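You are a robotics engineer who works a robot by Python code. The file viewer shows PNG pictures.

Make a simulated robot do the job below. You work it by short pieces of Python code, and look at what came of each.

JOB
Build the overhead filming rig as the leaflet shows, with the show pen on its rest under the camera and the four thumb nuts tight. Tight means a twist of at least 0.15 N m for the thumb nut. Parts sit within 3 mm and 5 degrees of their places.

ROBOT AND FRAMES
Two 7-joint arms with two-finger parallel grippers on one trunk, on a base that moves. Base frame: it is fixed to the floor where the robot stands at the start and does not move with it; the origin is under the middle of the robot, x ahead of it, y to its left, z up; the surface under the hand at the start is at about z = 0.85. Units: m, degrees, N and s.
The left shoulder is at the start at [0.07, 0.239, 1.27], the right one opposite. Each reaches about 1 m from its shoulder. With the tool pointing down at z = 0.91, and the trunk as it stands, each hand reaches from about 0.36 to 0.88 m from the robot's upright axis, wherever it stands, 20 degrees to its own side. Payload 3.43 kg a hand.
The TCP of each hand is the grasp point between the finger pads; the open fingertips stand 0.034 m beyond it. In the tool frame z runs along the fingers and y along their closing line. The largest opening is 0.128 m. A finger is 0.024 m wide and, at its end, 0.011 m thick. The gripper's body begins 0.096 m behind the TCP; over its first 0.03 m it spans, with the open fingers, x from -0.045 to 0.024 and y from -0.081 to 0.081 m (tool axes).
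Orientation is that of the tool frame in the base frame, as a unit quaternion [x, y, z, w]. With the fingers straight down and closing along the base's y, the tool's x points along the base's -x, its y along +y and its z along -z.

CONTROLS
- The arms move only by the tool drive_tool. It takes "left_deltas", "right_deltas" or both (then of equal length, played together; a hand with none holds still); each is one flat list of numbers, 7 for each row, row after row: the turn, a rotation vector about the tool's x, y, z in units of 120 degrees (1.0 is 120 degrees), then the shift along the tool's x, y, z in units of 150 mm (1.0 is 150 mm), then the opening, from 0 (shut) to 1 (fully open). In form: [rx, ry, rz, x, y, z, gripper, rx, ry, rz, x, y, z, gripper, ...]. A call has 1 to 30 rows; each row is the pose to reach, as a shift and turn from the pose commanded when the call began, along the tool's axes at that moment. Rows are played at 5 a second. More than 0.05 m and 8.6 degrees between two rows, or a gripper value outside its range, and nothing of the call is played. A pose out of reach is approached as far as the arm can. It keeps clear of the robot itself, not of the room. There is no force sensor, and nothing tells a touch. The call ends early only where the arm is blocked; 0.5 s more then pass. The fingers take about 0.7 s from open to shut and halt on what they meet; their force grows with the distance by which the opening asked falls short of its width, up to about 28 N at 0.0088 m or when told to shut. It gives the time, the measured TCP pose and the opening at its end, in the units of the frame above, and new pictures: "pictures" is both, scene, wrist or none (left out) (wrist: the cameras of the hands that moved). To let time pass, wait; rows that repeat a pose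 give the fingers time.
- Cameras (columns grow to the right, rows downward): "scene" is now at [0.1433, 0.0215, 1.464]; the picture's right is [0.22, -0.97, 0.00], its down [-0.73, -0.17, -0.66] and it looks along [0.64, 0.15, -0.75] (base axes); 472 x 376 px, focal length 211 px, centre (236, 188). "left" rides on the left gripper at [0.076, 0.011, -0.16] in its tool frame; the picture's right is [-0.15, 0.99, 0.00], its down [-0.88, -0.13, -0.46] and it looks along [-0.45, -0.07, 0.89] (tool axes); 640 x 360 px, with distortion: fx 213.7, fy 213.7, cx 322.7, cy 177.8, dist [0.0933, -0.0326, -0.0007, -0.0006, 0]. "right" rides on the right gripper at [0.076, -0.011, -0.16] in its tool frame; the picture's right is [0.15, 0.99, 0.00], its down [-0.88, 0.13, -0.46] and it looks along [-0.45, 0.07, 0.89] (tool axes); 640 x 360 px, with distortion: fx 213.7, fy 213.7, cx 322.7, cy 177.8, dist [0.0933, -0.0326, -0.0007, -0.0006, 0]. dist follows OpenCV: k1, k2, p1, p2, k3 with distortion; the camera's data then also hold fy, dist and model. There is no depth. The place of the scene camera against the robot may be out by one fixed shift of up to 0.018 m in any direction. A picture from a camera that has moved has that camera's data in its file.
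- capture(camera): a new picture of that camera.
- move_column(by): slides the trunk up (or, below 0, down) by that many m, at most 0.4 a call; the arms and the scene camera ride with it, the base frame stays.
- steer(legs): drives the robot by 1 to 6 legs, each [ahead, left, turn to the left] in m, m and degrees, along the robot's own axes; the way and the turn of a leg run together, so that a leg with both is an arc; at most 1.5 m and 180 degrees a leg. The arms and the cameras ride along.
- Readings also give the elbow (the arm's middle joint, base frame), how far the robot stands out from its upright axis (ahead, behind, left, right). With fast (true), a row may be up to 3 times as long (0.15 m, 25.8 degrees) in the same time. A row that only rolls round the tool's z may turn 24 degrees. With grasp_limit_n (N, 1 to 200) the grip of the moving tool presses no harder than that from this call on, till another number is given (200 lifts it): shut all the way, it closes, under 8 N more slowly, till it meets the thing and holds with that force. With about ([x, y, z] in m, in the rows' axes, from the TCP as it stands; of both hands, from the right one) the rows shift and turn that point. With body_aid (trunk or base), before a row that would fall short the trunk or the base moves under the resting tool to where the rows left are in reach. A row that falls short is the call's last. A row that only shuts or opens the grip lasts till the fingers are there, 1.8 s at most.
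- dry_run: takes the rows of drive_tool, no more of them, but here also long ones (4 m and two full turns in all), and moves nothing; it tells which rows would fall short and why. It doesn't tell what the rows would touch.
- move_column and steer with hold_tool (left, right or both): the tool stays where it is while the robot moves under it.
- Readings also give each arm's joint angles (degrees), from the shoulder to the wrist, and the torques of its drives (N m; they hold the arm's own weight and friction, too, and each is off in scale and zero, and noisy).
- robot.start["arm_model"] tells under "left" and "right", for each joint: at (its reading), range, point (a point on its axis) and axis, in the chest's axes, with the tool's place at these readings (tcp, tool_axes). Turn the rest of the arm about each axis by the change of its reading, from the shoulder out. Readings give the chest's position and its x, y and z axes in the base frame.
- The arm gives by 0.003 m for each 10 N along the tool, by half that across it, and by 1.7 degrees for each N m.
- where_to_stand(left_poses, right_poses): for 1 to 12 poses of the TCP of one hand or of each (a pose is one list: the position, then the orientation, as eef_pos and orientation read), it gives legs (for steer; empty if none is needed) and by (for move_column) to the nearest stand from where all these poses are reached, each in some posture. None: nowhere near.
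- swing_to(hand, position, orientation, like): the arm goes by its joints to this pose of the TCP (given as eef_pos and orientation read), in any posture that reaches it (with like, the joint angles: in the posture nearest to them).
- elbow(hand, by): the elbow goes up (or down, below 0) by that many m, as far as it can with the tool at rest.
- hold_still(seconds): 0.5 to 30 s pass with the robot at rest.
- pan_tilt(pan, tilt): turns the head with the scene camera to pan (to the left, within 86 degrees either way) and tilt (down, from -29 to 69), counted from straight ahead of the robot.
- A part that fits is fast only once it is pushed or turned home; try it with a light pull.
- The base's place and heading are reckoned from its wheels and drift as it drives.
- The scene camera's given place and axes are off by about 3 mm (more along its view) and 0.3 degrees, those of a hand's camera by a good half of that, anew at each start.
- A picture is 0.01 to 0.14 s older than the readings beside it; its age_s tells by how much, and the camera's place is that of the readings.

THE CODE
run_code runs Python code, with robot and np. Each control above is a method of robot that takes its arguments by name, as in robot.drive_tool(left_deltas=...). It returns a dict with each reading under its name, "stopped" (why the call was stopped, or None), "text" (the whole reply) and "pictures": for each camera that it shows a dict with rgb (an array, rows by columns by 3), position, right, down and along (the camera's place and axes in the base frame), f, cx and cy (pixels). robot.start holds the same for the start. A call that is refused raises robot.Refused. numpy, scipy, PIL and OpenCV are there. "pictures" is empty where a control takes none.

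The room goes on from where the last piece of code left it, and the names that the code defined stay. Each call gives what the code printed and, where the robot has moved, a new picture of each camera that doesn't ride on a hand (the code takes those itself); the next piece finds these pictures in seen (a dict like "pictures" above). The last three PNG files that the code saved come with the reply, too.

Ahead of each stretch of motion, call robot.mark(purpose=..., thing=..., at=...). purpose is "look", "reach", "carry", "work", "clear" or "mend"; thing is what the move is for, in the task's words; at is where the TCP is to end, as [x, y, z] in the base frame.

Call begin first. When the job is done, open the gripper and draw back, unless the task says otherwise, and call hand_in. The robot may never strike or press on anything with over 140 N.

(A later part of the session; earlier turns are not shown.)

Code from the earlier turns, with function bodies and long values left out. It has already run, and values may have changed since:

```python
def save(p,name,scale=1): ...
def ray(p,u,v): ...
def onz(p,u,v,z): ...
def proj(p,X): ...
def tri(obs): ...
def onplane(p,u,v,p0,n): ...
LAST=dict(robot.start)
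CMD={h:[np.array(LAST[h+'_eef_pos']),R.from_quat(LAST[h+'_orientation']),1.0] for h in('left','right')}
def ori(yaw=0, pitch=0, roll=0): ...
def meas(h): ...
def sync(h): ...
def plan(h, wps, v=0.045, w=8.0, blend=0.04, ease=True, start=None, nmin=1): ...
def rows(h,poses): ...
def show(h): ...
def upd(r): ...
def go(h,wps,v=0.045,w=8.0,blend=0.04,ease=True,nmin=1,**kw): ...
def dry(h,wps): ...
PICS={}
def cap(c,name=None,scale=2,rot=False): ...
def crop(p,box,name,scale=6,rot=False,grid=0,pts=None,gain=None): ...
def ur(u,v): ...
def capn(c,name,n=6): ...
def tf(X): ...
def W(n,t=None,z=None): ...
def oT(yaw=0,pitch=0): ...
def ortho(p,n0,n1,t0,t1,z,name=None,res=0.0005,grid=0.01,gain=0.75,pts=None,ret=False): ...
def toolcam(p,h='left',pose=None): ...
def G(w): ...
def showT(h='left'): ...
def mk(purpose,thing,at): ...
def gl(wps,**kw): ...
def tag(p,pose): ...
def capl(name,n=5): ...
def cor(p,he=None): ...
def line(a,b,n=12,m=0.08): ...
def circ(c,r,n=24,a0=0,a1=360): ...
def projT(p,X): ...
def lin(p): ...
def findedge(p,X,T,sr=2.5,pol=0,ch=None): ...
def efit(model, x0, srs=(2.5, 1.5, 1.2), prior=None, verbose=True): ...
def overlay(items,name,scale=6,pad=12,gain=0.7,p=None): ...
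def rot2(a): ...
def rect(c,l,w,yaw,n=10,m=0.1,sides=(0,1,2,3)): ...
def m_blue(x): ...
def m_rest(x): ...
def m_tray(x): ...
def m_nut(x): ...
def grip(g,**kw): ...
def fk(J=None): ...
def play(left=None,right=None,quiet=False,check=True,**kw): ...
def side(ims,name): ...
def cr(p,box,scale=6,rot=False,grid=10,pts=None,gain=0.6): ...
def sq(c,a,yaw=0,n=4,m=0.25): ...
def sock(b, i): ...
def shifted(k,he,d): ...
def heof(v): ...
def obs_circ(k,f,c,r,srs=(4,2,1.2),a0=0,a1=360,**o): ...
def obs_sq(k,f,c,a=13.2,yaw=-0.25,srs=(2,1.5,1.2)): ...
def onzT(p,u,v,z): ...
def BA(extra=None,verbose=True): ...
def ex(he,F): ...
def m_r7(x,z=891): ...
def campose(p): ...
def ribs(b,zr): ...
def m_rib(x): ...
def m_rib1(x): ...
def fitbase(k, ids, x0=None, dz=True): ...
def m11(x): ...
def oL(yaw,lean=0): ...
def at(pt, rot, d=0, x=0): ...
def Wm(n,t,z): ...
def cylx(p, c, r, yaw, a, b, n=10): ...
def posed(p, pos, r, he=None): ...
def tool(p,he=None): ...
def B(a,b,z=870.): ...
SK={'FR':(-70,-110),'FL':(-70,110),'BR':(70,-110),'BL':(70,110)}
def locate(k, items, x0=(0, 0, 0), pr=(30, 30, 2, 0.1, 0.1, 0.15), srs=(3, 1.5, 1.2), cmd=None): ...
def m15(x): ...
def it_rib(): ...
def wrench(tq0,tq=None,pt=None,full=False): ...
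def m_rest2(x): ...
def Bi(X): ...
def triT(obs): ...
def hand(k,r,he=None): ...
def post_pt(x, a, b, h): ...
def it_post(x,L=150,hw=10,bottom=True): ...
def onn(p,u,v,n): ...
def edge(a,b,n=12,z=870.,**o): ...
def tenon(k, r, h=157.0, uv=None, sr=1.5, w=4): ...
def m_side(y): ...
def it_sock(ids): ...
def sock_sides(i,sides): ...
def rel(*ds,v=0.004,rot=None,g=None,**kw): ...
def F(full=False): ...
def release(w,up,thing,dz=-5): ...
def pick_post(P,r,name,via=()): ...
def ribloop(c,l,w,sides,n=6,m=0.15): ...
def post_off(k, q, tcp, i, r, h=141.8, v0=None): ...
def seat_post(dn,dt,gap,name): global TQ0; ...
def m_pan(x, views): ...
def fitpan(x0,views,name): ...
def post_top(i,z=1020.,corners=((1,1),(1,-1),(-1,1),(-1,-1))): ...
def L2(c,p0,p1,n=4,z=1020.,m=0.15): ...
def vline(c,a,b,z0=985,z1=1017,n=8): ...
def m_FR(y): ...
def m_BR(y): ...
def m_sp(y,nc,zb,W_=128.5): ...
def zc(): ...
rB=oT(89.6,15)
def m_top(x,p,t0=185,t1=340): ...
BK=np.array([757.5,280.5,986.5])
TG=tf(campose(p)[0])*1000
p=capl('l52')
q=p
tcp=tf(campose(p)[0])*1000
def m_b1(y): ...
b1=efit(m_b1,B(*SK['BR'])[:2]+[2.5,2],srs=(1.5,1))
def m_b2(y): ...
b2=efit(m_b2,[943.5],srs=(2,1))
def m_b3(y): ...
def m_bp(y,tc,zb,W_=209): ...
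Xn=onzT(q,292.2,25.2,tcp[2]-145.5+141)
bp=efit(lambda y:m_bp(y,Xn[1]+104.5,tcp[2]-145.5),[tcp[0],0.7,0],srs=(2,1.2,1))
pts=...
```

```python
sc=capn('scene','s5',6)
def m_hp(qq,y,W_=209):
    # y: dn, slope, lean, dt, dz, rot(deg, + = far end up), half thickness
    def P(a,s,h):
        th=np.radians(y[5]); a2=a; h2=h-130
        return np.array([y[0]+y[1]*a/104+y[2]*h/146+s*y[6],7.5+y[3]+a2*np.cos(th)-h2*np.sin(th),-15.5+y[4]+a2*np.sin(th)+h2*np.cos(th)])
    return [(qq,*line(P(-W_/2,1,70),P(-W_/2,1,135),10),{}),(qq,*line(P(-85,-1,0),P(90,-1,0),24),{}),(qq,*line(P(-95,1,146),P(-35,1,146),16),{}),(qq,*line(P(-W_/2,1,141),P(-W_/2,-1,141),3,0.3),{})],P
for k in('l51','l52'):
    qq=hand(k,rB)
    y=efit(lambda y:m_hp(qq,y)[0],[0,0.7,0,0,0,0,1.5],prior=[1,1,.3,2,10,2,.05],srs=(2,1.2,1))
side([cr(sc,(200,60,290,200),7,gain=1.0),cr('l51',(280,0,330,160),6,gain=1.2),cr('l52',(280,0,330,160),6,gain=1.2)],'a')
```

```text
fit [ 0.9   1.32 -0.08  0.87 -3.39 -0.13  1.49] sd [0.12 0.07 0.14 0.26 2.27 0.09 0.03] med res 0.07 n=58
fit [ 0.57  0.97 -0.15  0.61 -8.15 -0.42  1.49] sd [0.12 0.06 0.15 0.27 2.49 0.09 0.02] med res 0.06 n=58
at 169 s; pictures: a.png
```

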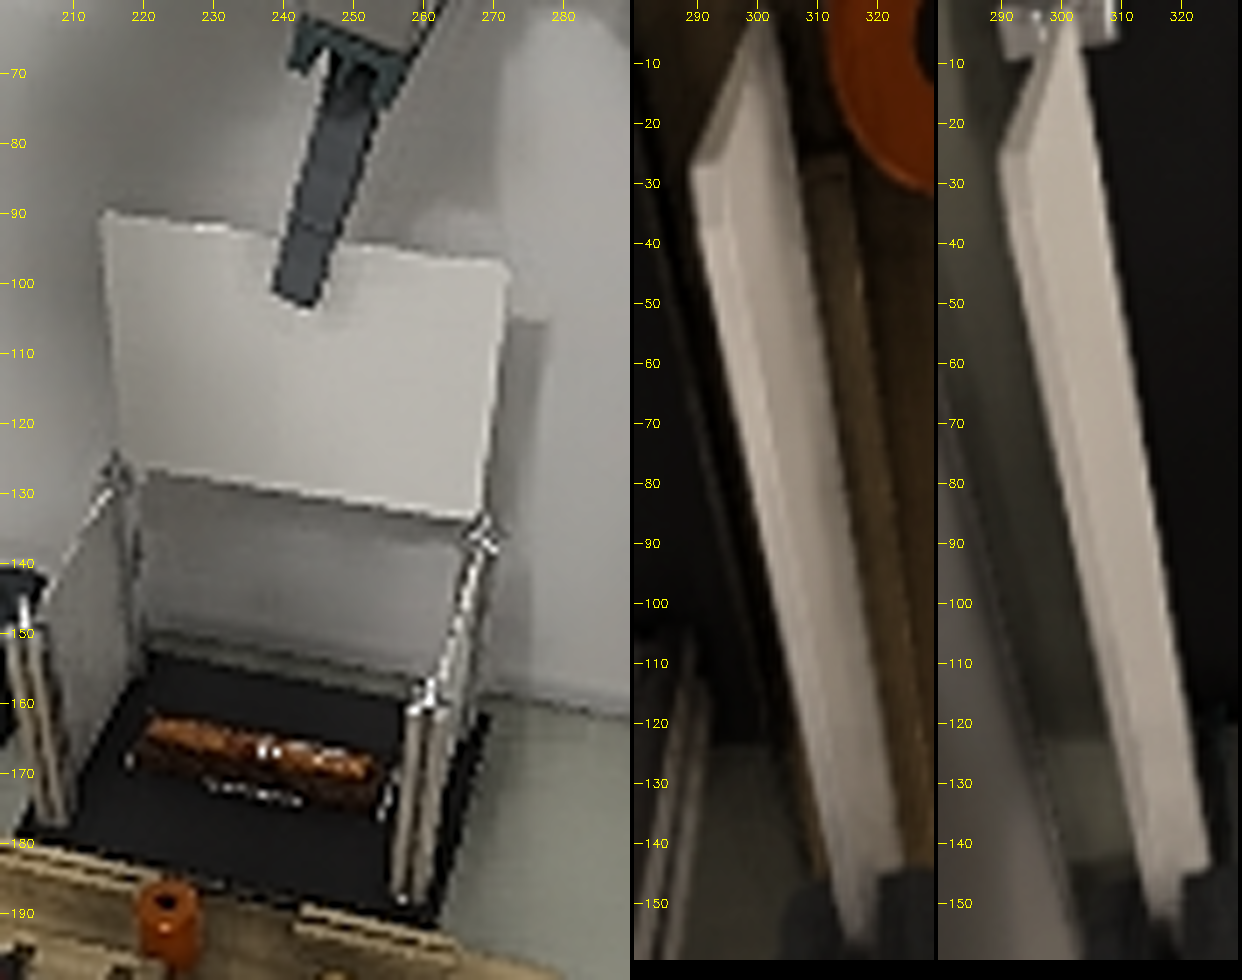

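```python
bp=efit(lambda y:m_bp(y,62.2+104.5,tcp[2]-150.3),[tcp[0],0.7,0],srs=(2,1.2,1))
dn=(944.2+946.6)/2-bp[0]; dyaw=-np.degrees(((946.6-944.2)/220-bp[1]/104)); print(dn,dyaw)
TQ0=list(LAST['left_joint torques'])
mk('work','back panel',CMD['left'][0]+Wm(dn,1.6,-162))
rB1=oT(89.6+dyaw,15)
rel((dn,1.6,-4),(dn,1.6,-24),v=0.005,rot=rB1); f=F()
p=capl('l53'); print((tf(campose(p)[0])*1000).round(1))
sc=capn('scene','s6',6)
side([cr(sc,(200,60,290,200),7,gain=1.0),cr(p,(280,0,335,160),6,gain=1.0)],'a')
```

```text
fit [942.63   0.58  -1.14] sd [0.05 0.08 0.07] med res 0.10 n=44
2.7660557951460305 -0.30786557078783294
T pos [ 940.9  157.2 1169.3] cmd [ 943.8  163.  1159.4] rot err [ 0.69 -0.53 -0.21] w 0.0024 J [104.4, 52.5, -108.5, 71.1, -90.9, 96.9, -45.3] tq [18.96, -0.6, 7.65, -3.66, -0.41, 0.38, -0.03] elbow [0.6816 0.3168 1.4134] chest z 1.3507 t 171.1
force [  0.3   4.3 -11.4]
[ 943.6  157.4 1168.1]
at 171 s; pictures: scene, a.png
```

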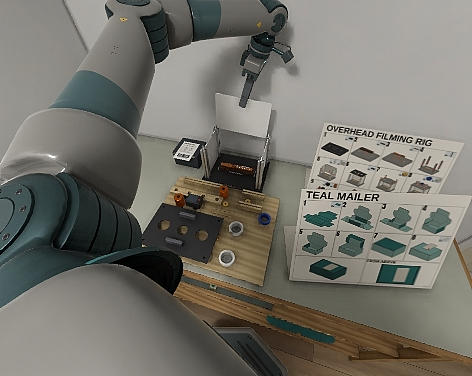

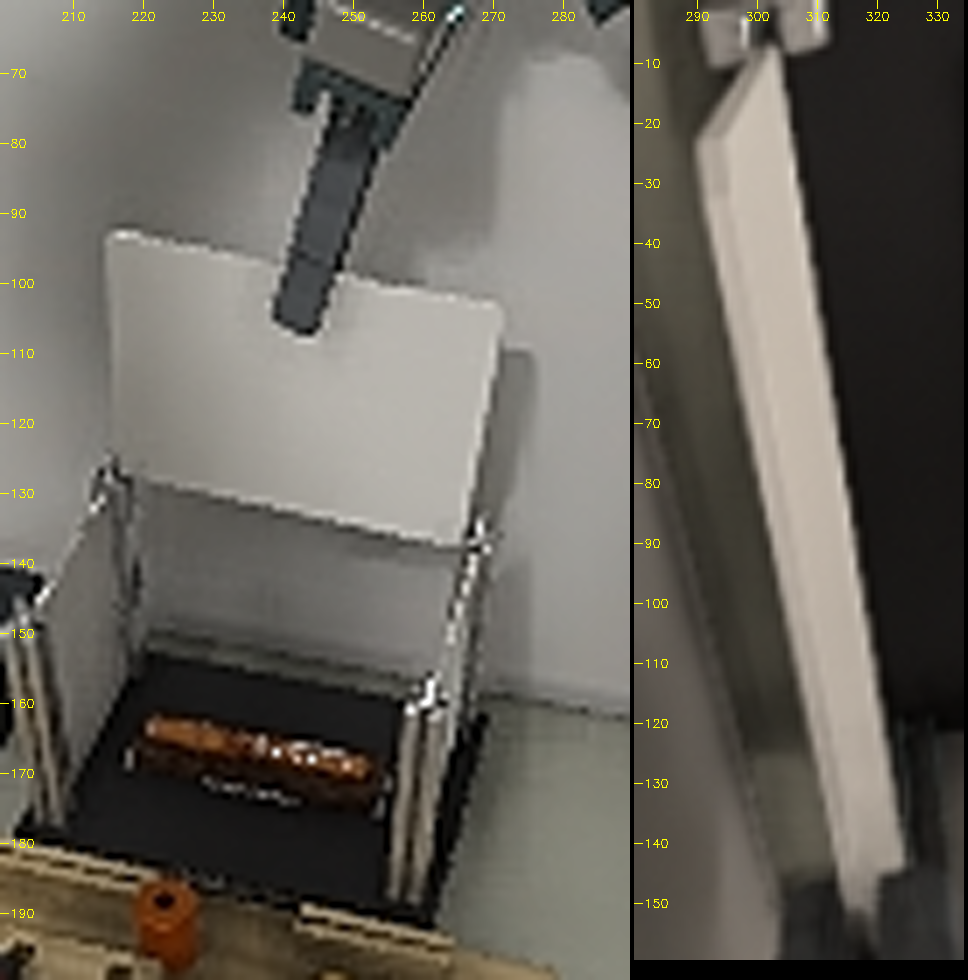

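```python
def m_hp2(qq,y,W_=209.5):
    its,P=m_hp(qq,y,W_)
    its=its+[(qq,*line(P(-W_/2,1,10),P(-W_/2,1,70),8),{})]
    return its,P
qq=hand('l53',rB1)
y53=efit(lambda y:m_hp2(qq,y)[0],[0.5,1,0,0.6,-5,3.5,1.5],prior=[1,1,.3,3,10,3,.05],srs=(3,2,1.2,1))
its,P=m_hp2(qq,y53); t53=tf(campose(PICS['l53'])[0])*1000
print('corners',[(P(a,0,h)+t53).round(1) for a,h in((-104.75,0),(104.75,0),(-104.75,146),(104.75,146))])
# scene: panel corners and studs on the plane of the panel
for k in('s5','s6'):
    S_=PICS[k]
    def m_sc(y):
        th=np.radians(y[2]); P_=lambda a,h:np.array([943,y[0]+a*np.cos(th)-h*np.sin(th),y[1]+a*np.sin(th)+h*np.cos(th)])
        w=y[3]/2
        return [(S_,*line(P_(-w+8,0),P_(w-12,0),24),{}),(S_,*line(P_(-w+8,y[4]),P_(-25,y[4]),10),{}),(S_,*line(P_(25,y[4]),P_(w-8,y[4]),10),{}),(S_,*line(P_(w,15),P_(w,138),14),{}),(S_,*line(P_(-w,15),P_(-w,138),14),{})]
    c0=onn(S_,243,130.3 if k=='s5' else 133,943)
    ys=efit(m_sc,[c0[1],c0[2],0 if k=='s5' else 3,209,146],srs=(3,2,1.2))
    print('BR stud',onn(S_,268.4,134,941),'BL stud',onn(S_,215.5,124.8,943))
side([cr('s5',(205,110,235,145),16,gain=1.0),cr('s6',(205,110,235,145),16,gain=1.0),cr(qq,(280,0,320,45),14,gain=1.0,pts=projT(qq,[P(-104.75,s,h) for s in(1,-1) for h in(0,5,141)]+[P(-99.75,-1,0)]))],'a')
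```

```text
fit [  0.99   1.54  -0.13   1.2  -12.34   1.9    1.49] sd [0.09 0.05 0.11 0.21 1.92 0.04 0.02] med res 0.05 n=60
corners [array([ 943. ,   65.7, 1006.8]), array([ 946.1,  275.1, 1013.8]), array([ 942.9,   60.8, 1152.8]), array([ 946. ,  270.2, 1159.7])]
fit [ 172.36 1038.45   -0.35  213.22  150.65] sd [0.29 0.25 0.15 0.4  0.35] med res 0.14 n=71
BR stud [ 941.       63.3064 1041.5693] BL stud [ 943.      285.347  1042.2949]
fit [  91.69 1020.78    2.41   40.79  149.14] sd [0.6  0.26 0.39 0.69 0.36] med res 0.14 n=66
BR stud [ 941.       61.863  1041.9016] BL stud [ 943.      284.1852 1042.9568]
at 171 s; pictures: a.png
```

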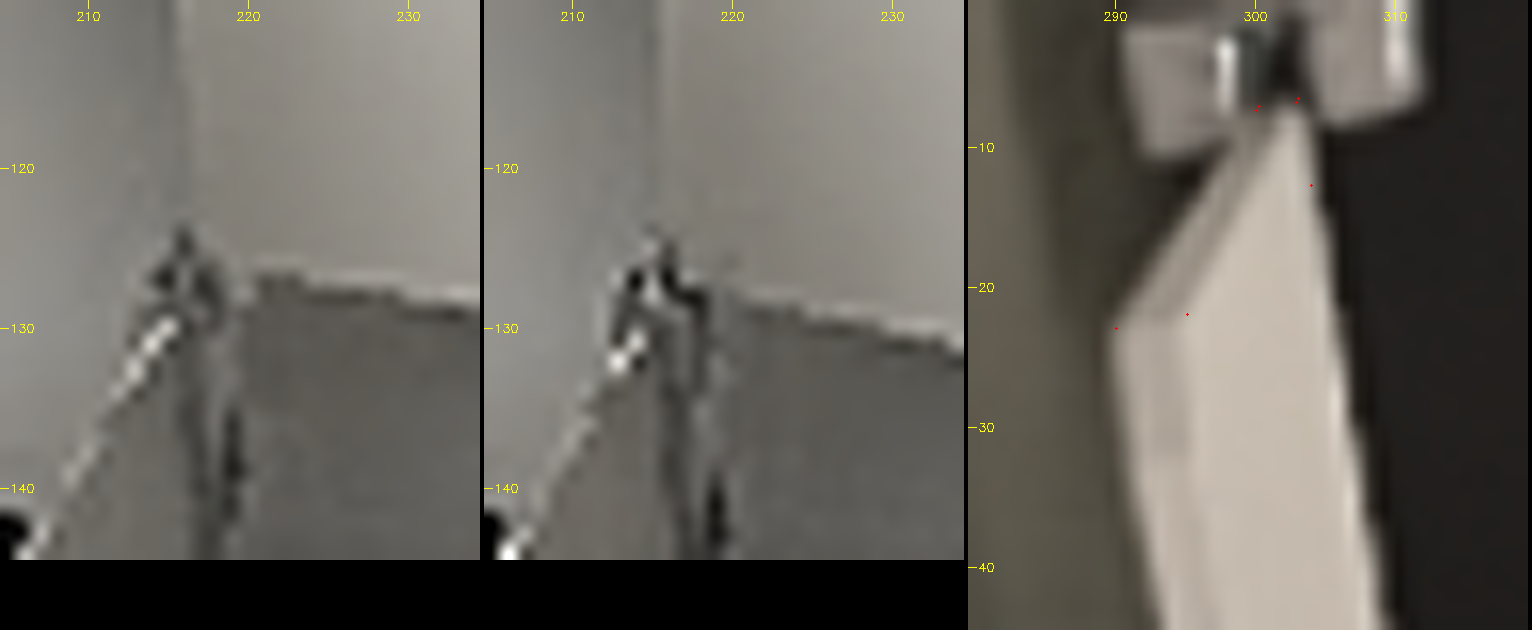

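```python
q=cor('l53'); tcp=t53
b1=efit(lambda y:m_b1(y)+[(q,*L2(y,(10,2.5),(4,2.5),4),{})],B(*SK['BR'])[:2]+[2.5,2],srs=(2,1))
b2=efit(m_b2,[946],srs=(2,1))
def m_bot(y,zn=1012.,zf=1020.): return [(q,*line([y[0]-1.5,66+0.1*209,zn+0.1*(zf-zn)],[y[1]-1.5,275-0.08*209,zf-0.08*(zf-zn)],30,0),{})]
yb=efit(m_bot,[943,946],srs=(2,1)); sl=(yb[1]-yb[0])/0.82; print('panel ends n',yb[0]-0.1*sl,yb[1]+0.08*sl)
fl=efit(lambda y:[(q,*vline(y,-10,-10,930,1012,14),{}),(q,*L2(y,(-10,10),(-10,-10),6),{}),(q,*L2(y,(-10,-10),(-3,-10),4),{}),(q,*L2(y,(10,10),(3,10),4),{})],[805.5,279],srs=(2,1))
pts=np.concatenate([projT(q,i[1]) for i in m_b1(b1)+m_b2(b2)+m_bot(yb)]+[projT(q,post_top('FL')+np.r_[fl-B(*SK['FL'])[:2],0])])
side([cr(q,(305,105,345,160),16,gain=0.5,pts=pts),cr(q,(380,110,430,170),14,gain=0.7,pts=pts)],'a')
```

```text
fit [943.15  58.08] sd [0.05 0.04] med res 0.08 n=17
fit [946.26] sd [0.16] med res 0.15 n=14
fit [944.13 947.84] sd [0.07 0.1 ] med res 0.08 n=25
panel ends n 943.6789677124498 948.2016506984137
fit [806.22 277.68] sd [0.23 0.29] med res 0.20 n=23
at 171 s; pictures: a.png
```

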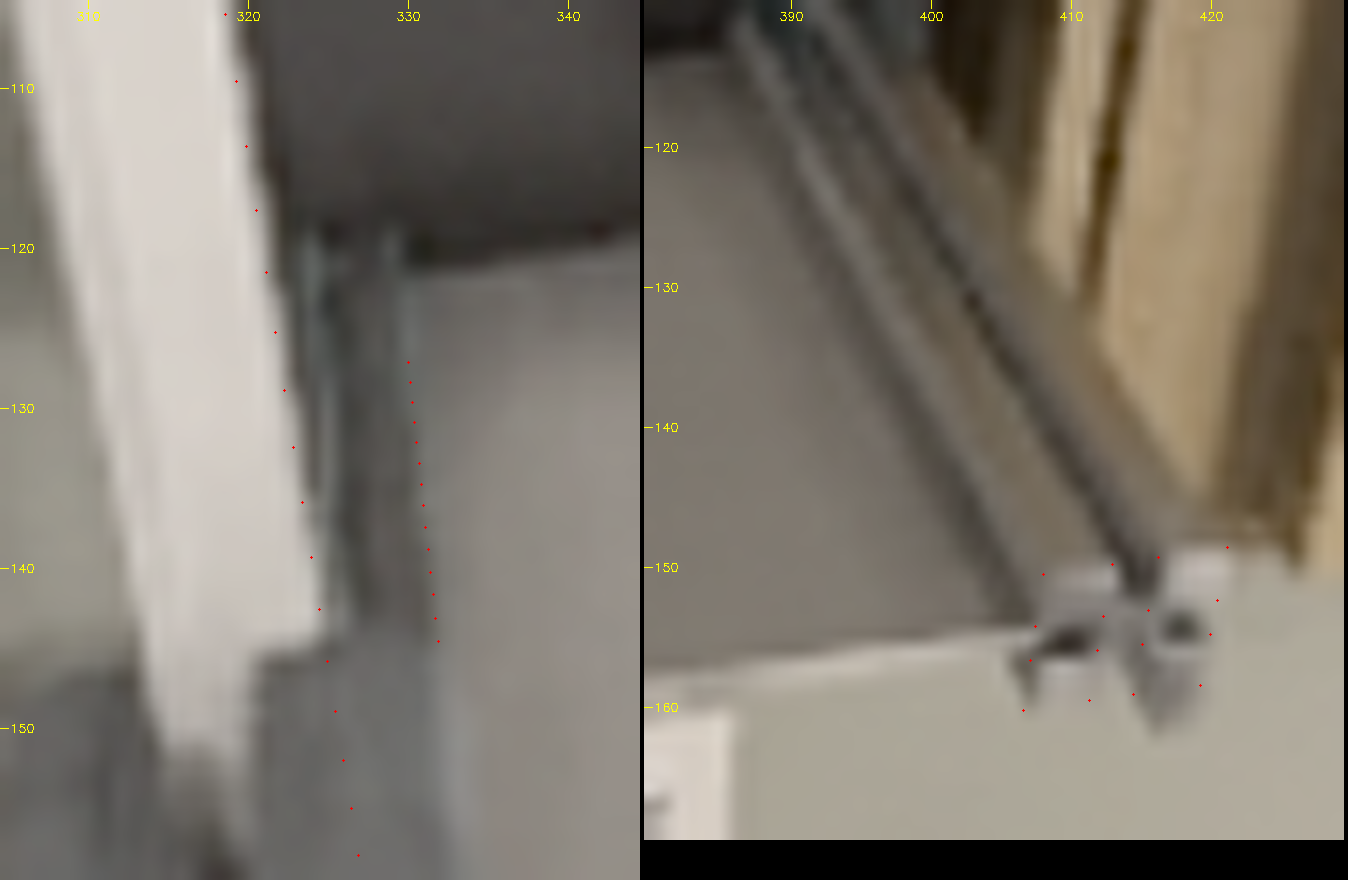

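```python
rB2=oT(89.6+dyaw+0.35,13.1)
mk('mend','back panel',Wm(942.8,162.7,1178))
gl([(Wm(943.8,163,1174),rB1),(Wm(942.8,162.7,1180),rB2),(Wm(942.8,162.7,1177),rB2)],v=0.005,blend=0.002); F()
q=capl('l54'); tcp=tf(campose(q)[0])*1000; print(tcp)
qq=hand('l54',rB2)
y54=efit(lambda y:m_hp2(qq,y)[0],[0.5,1,0,0.6,-9,0,1.5],prior=[1,1,.3,3,10,3,.05],srs=(3,2,1.2,1))
its,P=m_hp2(qq,y54); print('corners',[(P(a,0,h)+tcp).round(1) for a,h in((-104.75,0),(104.75,0),(-104.75,146),(104.75,146))])
b1=efit(lambda y:m_b1(y),B(*SK['BR'])[:2]+[2.5,2],srs=(2,1))
b2=efit(m_b2,[946],srs=(2,1))
zb=tcp[2]-152.5
yb=efit(lambda y:m_bot(y,zb,zb),[943,946],srs=(2,1)); sl=(yb[1]-yb[0])/0.82; print('panel ends n',yb[0]-0.1*sl,yb[1]+0.08*sl)
pts=np.concatenate([projT(q,i[1]) for i in m_b1(b1)+m_b2(b2)+m_bot(yb,zb,zb)])
side([cr(q,(280,0,325,60),14,gain=1.0,pts=pts),cr(q,(305,105,345,165),14,gain=0.5,pts=pts)],'a')
```

```text
T pos [ 943.1  161.7 1180. ] cmd [ 942.8  162.7 1177. ] rot err [ 0.11 -0.31  0.15] w 0.0024 J [105.3, 53.6, -107.2, 71.0, -89.6, 97.2, -45.8] tq [25.44, -4.49, 11.61, -2.63, -0.42, 0.53, -0.03] elbow [0.6757 0.3274 1.4174] chest z 1.3521 t 172.8
force [-0.6  0.5  0.2]
[ 943.128   161.7684 1180.7027]
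fit [  1.01   1.04  -0.09   0.29 -13.29   0.37   1.49] sd [0.11 0.07 0.13 0.18 2.37 0.05 0.02] med res 0.06 n=59
corners [array([ 943.1,   65.6, 1021.2]), array([ 945.2,  275.1, 1022.6]), array([ 943. ,   64.7, 1167.2]), array([ 945.1,  274.2, 1168.6])]
fit [941.33  56.94] sd [0.05 0.04] med res 0.08 n=14
fit [943.43] sd [0.13] med res 0.13 n=14
fit [943.93 945.07] sd [0.06 0.09] med res 0.07 n=25
panel ends n 943.7927371710288 945.1826701798926
at 173 s; pictures: scene, a.png
```

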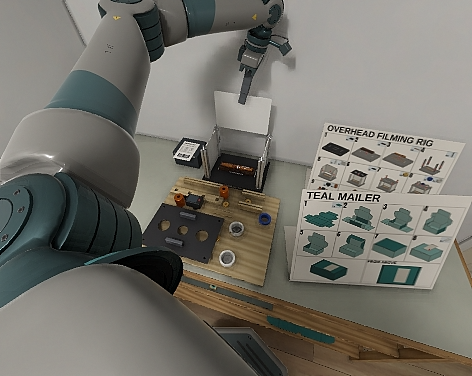

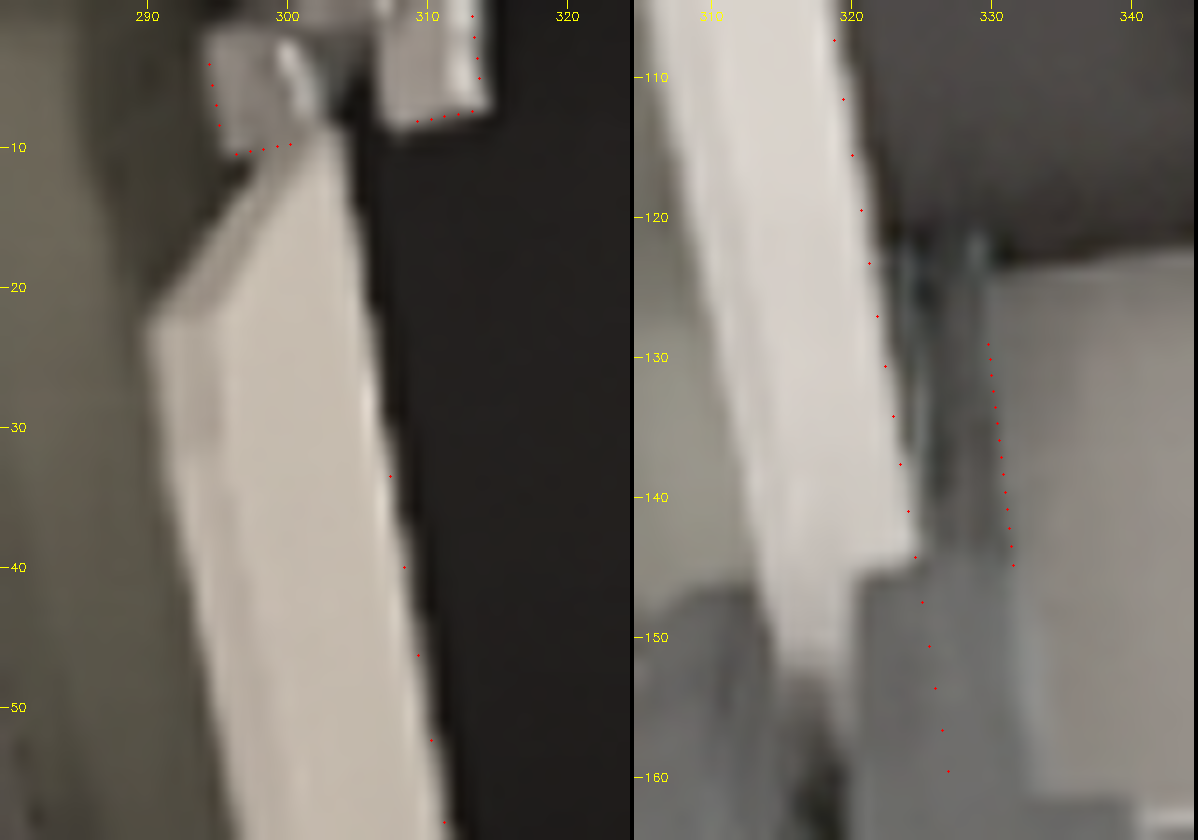

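```python
def meas_bp(k,r):
    global q,tcp,b1,b2,yb
    q=capl(k); tcp=tf(campose(q)[0])*1000; qq=hand(k,r)
    y=efit(lambda y:m_hp2(qq,y)[0],y54,prior=[1,1,.3,3,10,3,.05],srs=(2,1.2,1),verbose=False)
    b1=efit(lambda y:m_b1(y),[942,57],srs=(3,2,1),verbose=False); b2=efit(m_b2,[b1[0]+2.2],srs=(2,1),verbose=False)
    zb=tcp[2]-154; yb=efit(lambda y:m_bot(y,zb,zb),[tcp[0]+.8,tcp[0]+2],srs=(2,1),verbose=False); sl=(yb[1]-yb[0])/0.82
    tip=onzT(q,302.3,8.6,zb+5)
    print('tcp',tcp.round(1),'in hand',y.round(2),'posts',b1.round(1),b2.round(1),'lateral near %.2f far %.2f'%(yb[0]-0.1*sl-b1[0],yb[1]+0.08*sl-b2[0]),'near edge from post centre %.2f'%(tip[1]-b1[1]))
    pts=np.concatenate([projT(q,i[1]) for i in m_b1(b1)+m_b2(b2)+m_bot(yb,zb,zb)])
    side([cr(q,(280,0,325,60),14,gain=1.0,pts=pts),cr(q,(305,105,345,165),14,gain=0.5,pts=pts)],'a')
rB3=oT(89.6+dyaw+0.2,13.0)
mk('mend','back panel',CMD['left'][0]+Wm(-2.1,-3.2,-2))
rel((-2.1,-3.2,1),(-2.1,-3.2,-2),v=0.003,rot=rB3)
meas_bp('l55',rB3)
```

```text
T pos [ 940.6  158.7 1178.4] cmd [ 940.7  159.5 1175. ] rot err [ 0.05 -0.27 -0.18] w 0.0024 J [105.1, 53.7, -107.1, 71.8, -89.6, 97.1, -45.5] tq [25.2, -3.8, 11.35, -2.54, -0.48, 0.41, 0.0] elbow [0.6746 0.3288 1.4153] chest z 1.3521 t 174.1
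tcp [ 940.8  159.2 1176.7] in hand [  0.76   1.17  -0.05   0.16 -11.36   0.14   1.5 ] posts [942.  58.] [944.9] lateral near -1.72 far -1.57 near edge from post centre 5.33
at 174 s; pictures: scene, a.png
```

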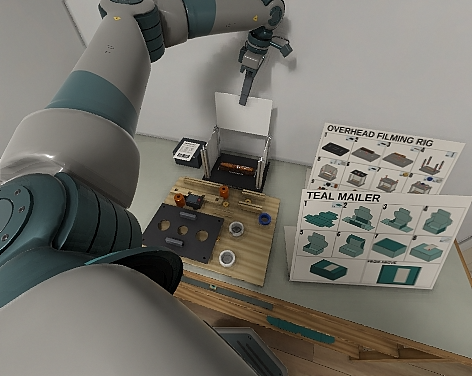

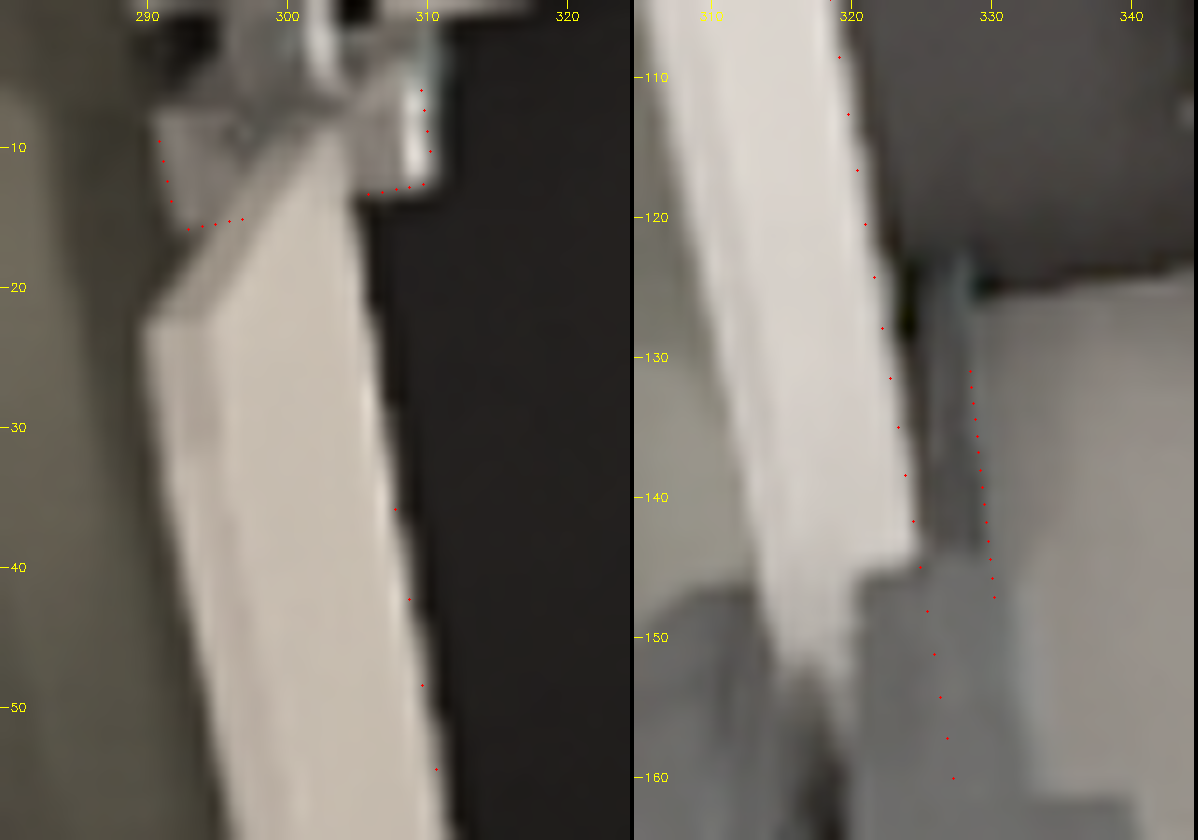

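```python
rel((1.4,0,-1),v=0.003)
meas_bp('l56',rB3)
```

```text
T pos [ 941.9  157.5 1176.4] cmd [ 942.1  159.5 1174. ] rot err [ 0.05 -0.27 -0.18] w 0.0024 J [104.8, 53.4, -107.1, 71.2, -89.6, 96.9, -45.7] tq [25.18, -4.71, 11.58, -2.73, -0.59, 0.36, -0.01] elbow [0.6767 0.3245 1.4161] chest z 1.3521 t 174.8
tcp [ 943.2  158.1 1176.1] in hand [  0.75   1.17  -0.05   0.12 -11.37   0.07   1.5 ] posts [943.   57.7] [945.2] lateral near 0.04 far 0.50 near edge from post centre 4.60
at 175 s; pictures: scene, a.png
```

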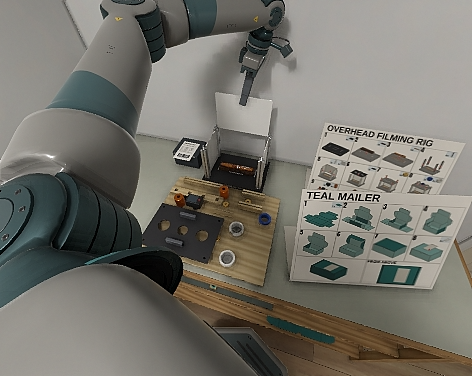

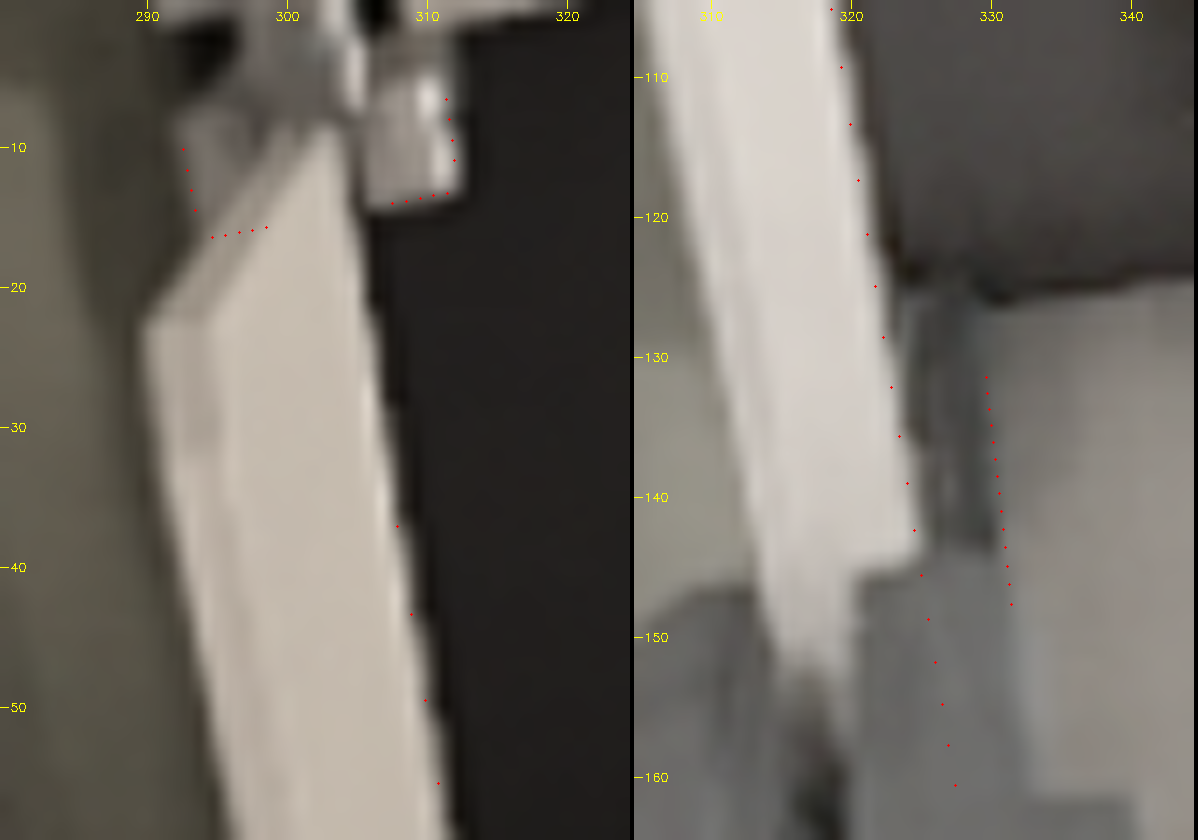

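```python
TQ0=list(LAST['left_joint torques'])
mk('work','back panel',Wm(942,160,1015))
rel((-0.2,0.6,-9),v=0.003); F()
meas_bp('l57',rB3)
```

```text
T pos [ 940.6  160.7 1167.1] cmd [ 941.9  160.1 1165. ] rot err [ 0.05 -0.27 -0.18] w 0.0024 J [104.1, 53.8, -107.2, 71.8, -89.9, 96.1, -45.4] tq [25.94, -3.67, 11.97, -2.49, -0.4, 0.43, -0.04] elbow [0.6752 0.3258 1.4092] chest z 1.3521 t 177.5
force [-0.8  0.2  0.9]
tcp [ 941.9  158.1 1167.3] in hand [  0.72   1.06  -0.03  -0.19 -10.59   1.18   1.5 ] posts [942.4  56.7] [944.5] lateral near -0.68 far -0.34 near edge from post centre 5.70
at 177 s; pictures: scene, a.png
```

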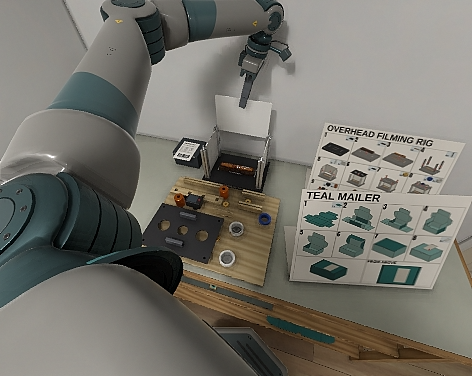

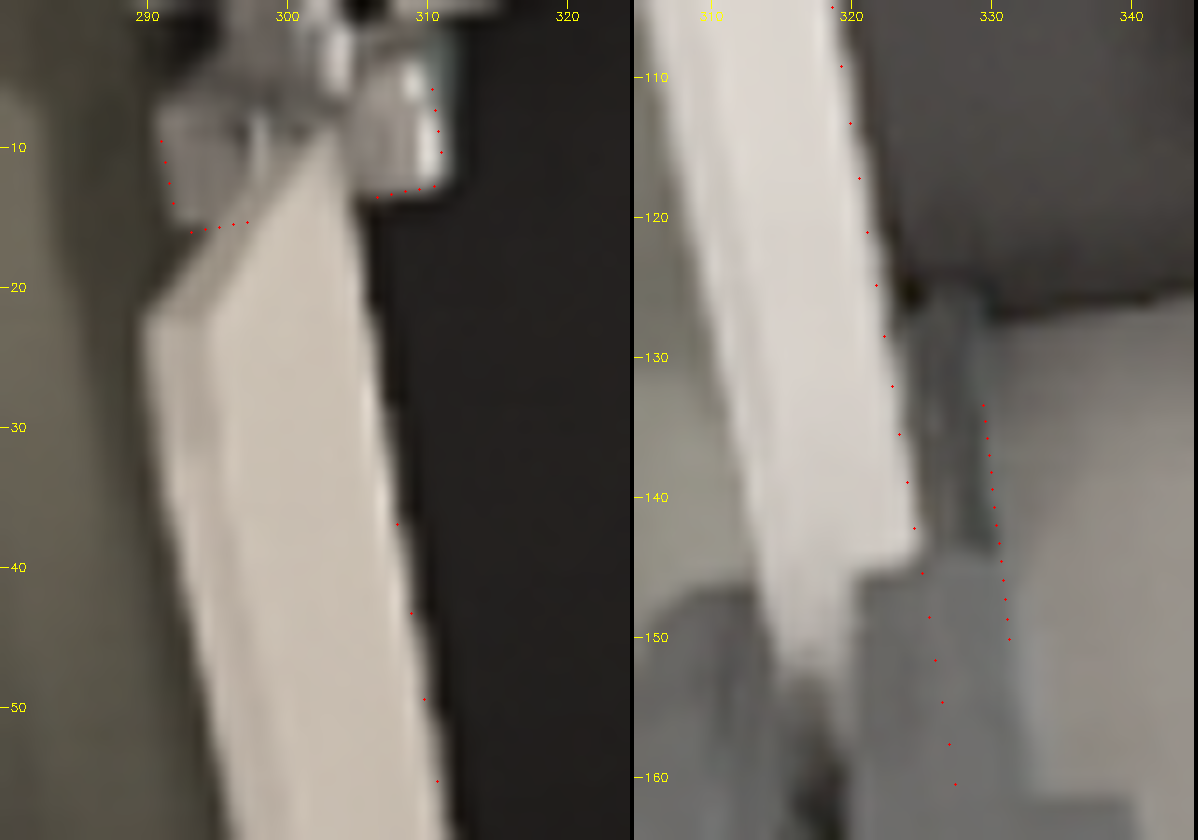

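```python
rel((0.3,0,-15),v=0.006); f=F()
if f[2]>-4:
    rel((0.3,0,1032-zc()),v=0.015); f=F()
    p=capl('l58'); print((tf(campose(p)[0])*1000).round(1))
    if f[2]>-6:
        TQ0=list(LAST['left_joint torques'])
        rel((0,0,-16),v=0.004); F()
p=capl('l59'); print((tf(campose(p)[0])*1000).round(1))
sc=capn('scene','s7',6)
side([cr(sc,(190,90,290,200),8,gain=1.0),cr(p,(260,0,360,200),5,gain=1.0)],'a')
```

```text
T pos [ 940.7  158.4 1152. ] cmd [ 942.2  160.1 1150. ] rot err [ 0.13 -0.34 -0.19] w 0.0024 J [102.7, 53.9, -107.7, 72.1, -90.1, 94.2, -44.8] tq [25.58, -3.29, 11.34, -2.33, -0.45, 0.39, -0.04] elbow [0.678  0.3247 1.4083] chest z 1.3558 t 179.1
force [-0.6  0.5 -0.2]
T pos [ 942.1  160.1 1034.3] cmd [ 942.5  160.1 1032. ] rot err [ 0.12 -0.03 -0.08] w 0.0024 J [91.4, 52.6, -108.1, 69.7, -92.6, 83.6, -43.8] tq [25.86, -1.45, 11.72, -2.33, -0.37, -0.14, -0.08] elbow [0.6862 0.3153 1.3537] chest z 1.3558 t 181.6
force [ 0.8  0.4 -0.8]
[ 941.8  160.5 1033. ]
T pos [ 941.9  160.3 1025.5] cmd [ 942.5  160.1 1016. ] rot err [-0.37 -0.07  0.  ] w 0.0024 J [90.3, 52.5, -107.9, 68.9, -92.6, 82.3, -44.0] tq [20.93, -1.88, 9.65, -1.89, -0.22, -0.29, 0.03] elbow [0.6856 0.3129 1.3462] chest z 1.3569 t 183.0
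force [-0.1  0.2 -7.7]
[ 942.7  160.1 1023.6]
at 183 s; pictures: scene, a.png
```

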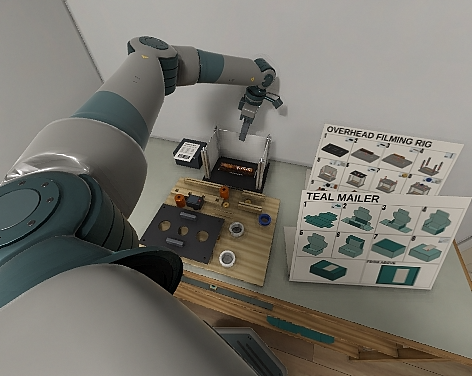

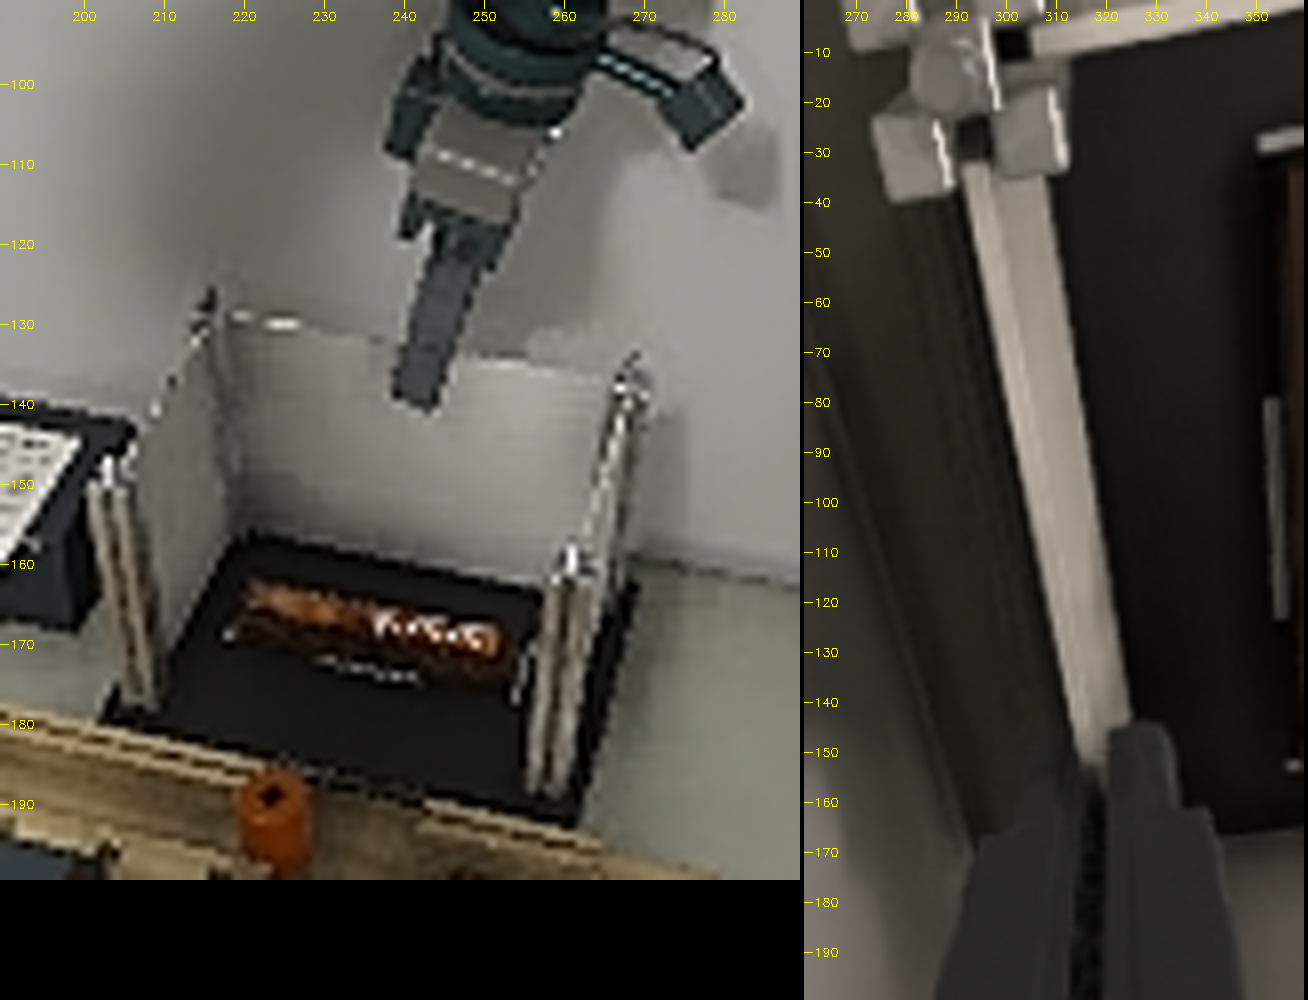

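```python
side([cr('l6',(460,0,560,135),7),cr('l37',(400,90,535,215),6)],'a')
side([cr('l13',(380,165,610,235),6,gain=0.5)],'b')
print('front handle',triT([('l6',481.5,31),('l37',471.5,157)]))
def m_h(x,ks=('l3','l6')):
    out=[]
    for k in ks:
        p_=cor(k)
        out+=[(p_,*line([x[0]+x[1]/2,x[4]-25,x[2]],[x[0]+x[1]/2,x[4]+25,x[2]],12),{}),(p_,*line([x[3]+x[1]/2,x[4]-25,x[2]],[x[3]+x[1]/2,x[4]+25,x[2]],12),{})]
    return out
for z in (895,900): ortho(cor('l52'),0.44,0.64,0.2,0.34,z/1000,'c',res=0.0002,gain=0.6)
side([ortho(cor(k),0.45,0.62,0.21,0.33,0.899,res=0.00025,gain=0.6) for k in('l6','l37','l52')],'c')
```

```text
front handle (array([485.0741, 260.5956, 868.5975]), [array([1.2, 0.2]), array([ 0.3, -0.6])])
at 183 s; pictures: a.png, b.png, c.png
```

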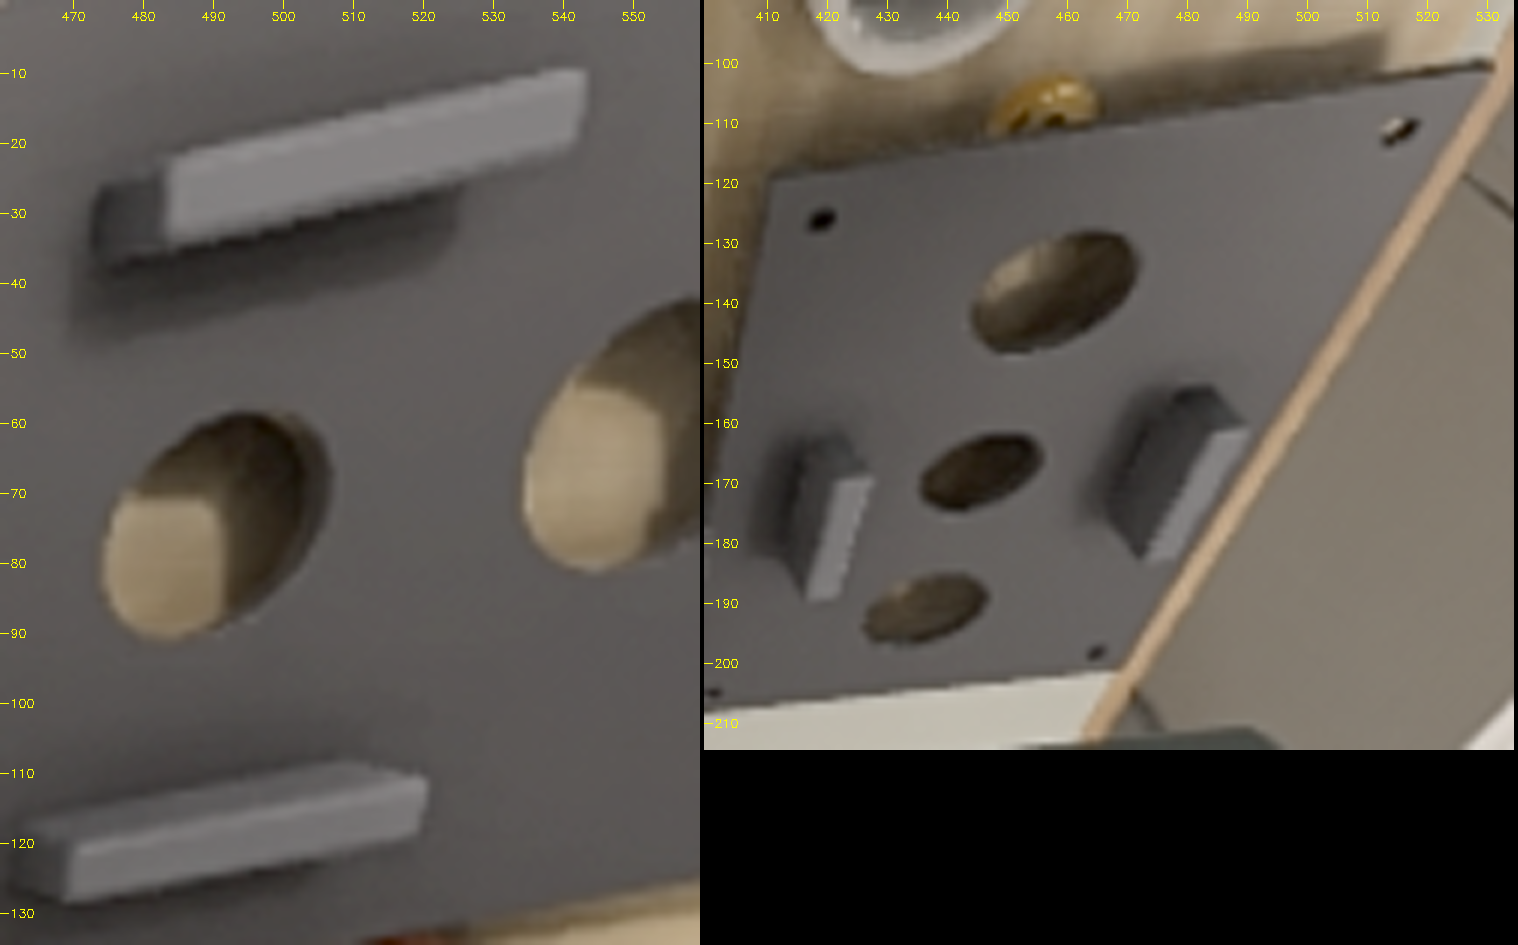

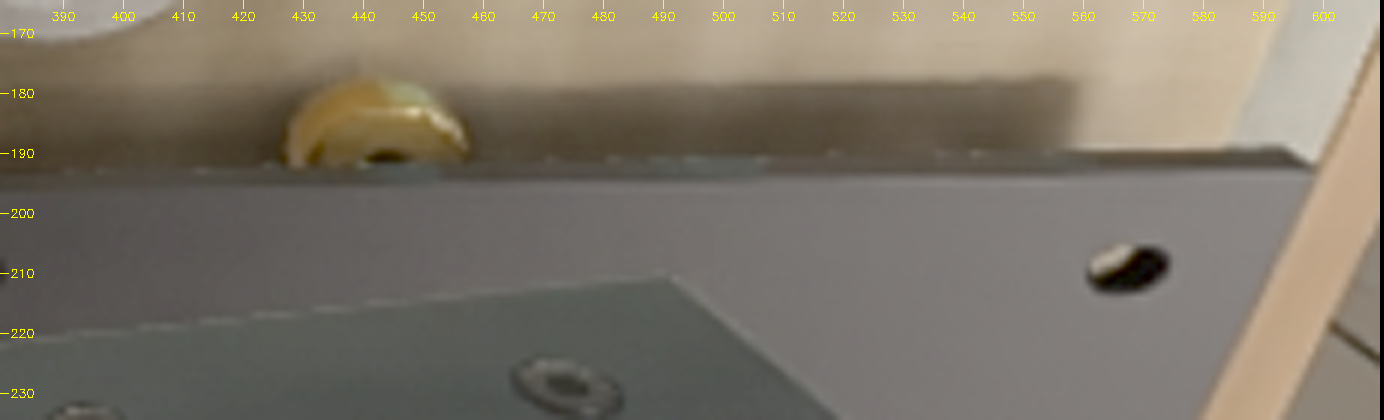

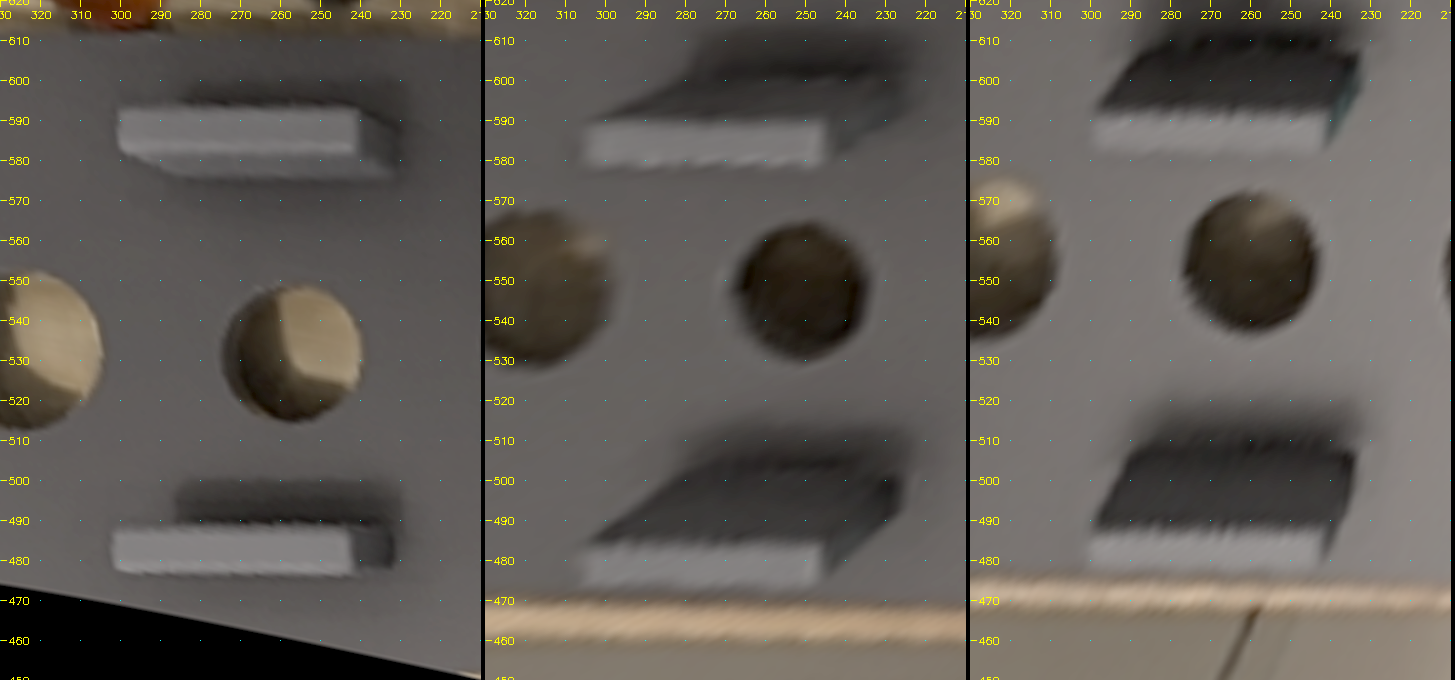

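```python
up=release(0.016,70,'back panel',dz=5)
rT=oT(89.5,0); TP=np.array([534.5,270.0,915.])
mk('reach','top plate',Wm(*TP))
gl([(up,rB3),(Wm(850,180,1100),oT(89.5,8),G(0.04)),(Wm(680,240,1085),rT,G(0.11)),(Wm(560,272,975),rT,1.0),(Wm(535,271,950),rT)],blend=0.04)
p=capl('l60'); tcp=tf(campose(p)[0])*1000; print(tcp)
side([cr(p,(0,0,640,360),2,grid=20,gain=0.7)],'a')
for c in([603,158.5],[462.7,160]): efit(lambda x:[(p,*circ([x[0],x[1],881],x[2],24),{})],[c[0],c[1],4],srs=(3,1.5,1))
for c,r_ in(([533.2,197.5],21.4),([534,269.6],18.5)): efit(lambda x:[(p,*circ([x[0],x[1],881],x[2],24),{})],[c[0],c[1],r_],srs=(3,1.5,1))
```

```text
T pos [534.  271.4 951.2] cmd [535. 271. 950.] rot err [ 0.17 -0.15 -0.34] w 0.1276 J [84.1, 98.5, -124.1, 142.8, -123.6, 66.4, -10.4] tq [2.55, 2.2, 8.03, 2.26, -0.36, 0.13, 0.03] elbow [0.4498 0.5673 1.3377] chest z 1.3526 t 188.5
[535.4172 271.2797 950.4457]
fit [602.77 158.9    4.21] sd [0.08 0.07 0.06] med res 0.15 n=23
fit [464.29 161.24   3.16] sd [0.05 0.11 0.06] med res 0.09 n=11
fit [533.06 197.39  20.99] sd [0.07 0.09 0.06] med res 0.14 n=24
fit [534.46 269.07  18.42] sd [0.06 0.05 0.04] med res 0.08 n=21
at 188 s; pictures: scene, a.png
```

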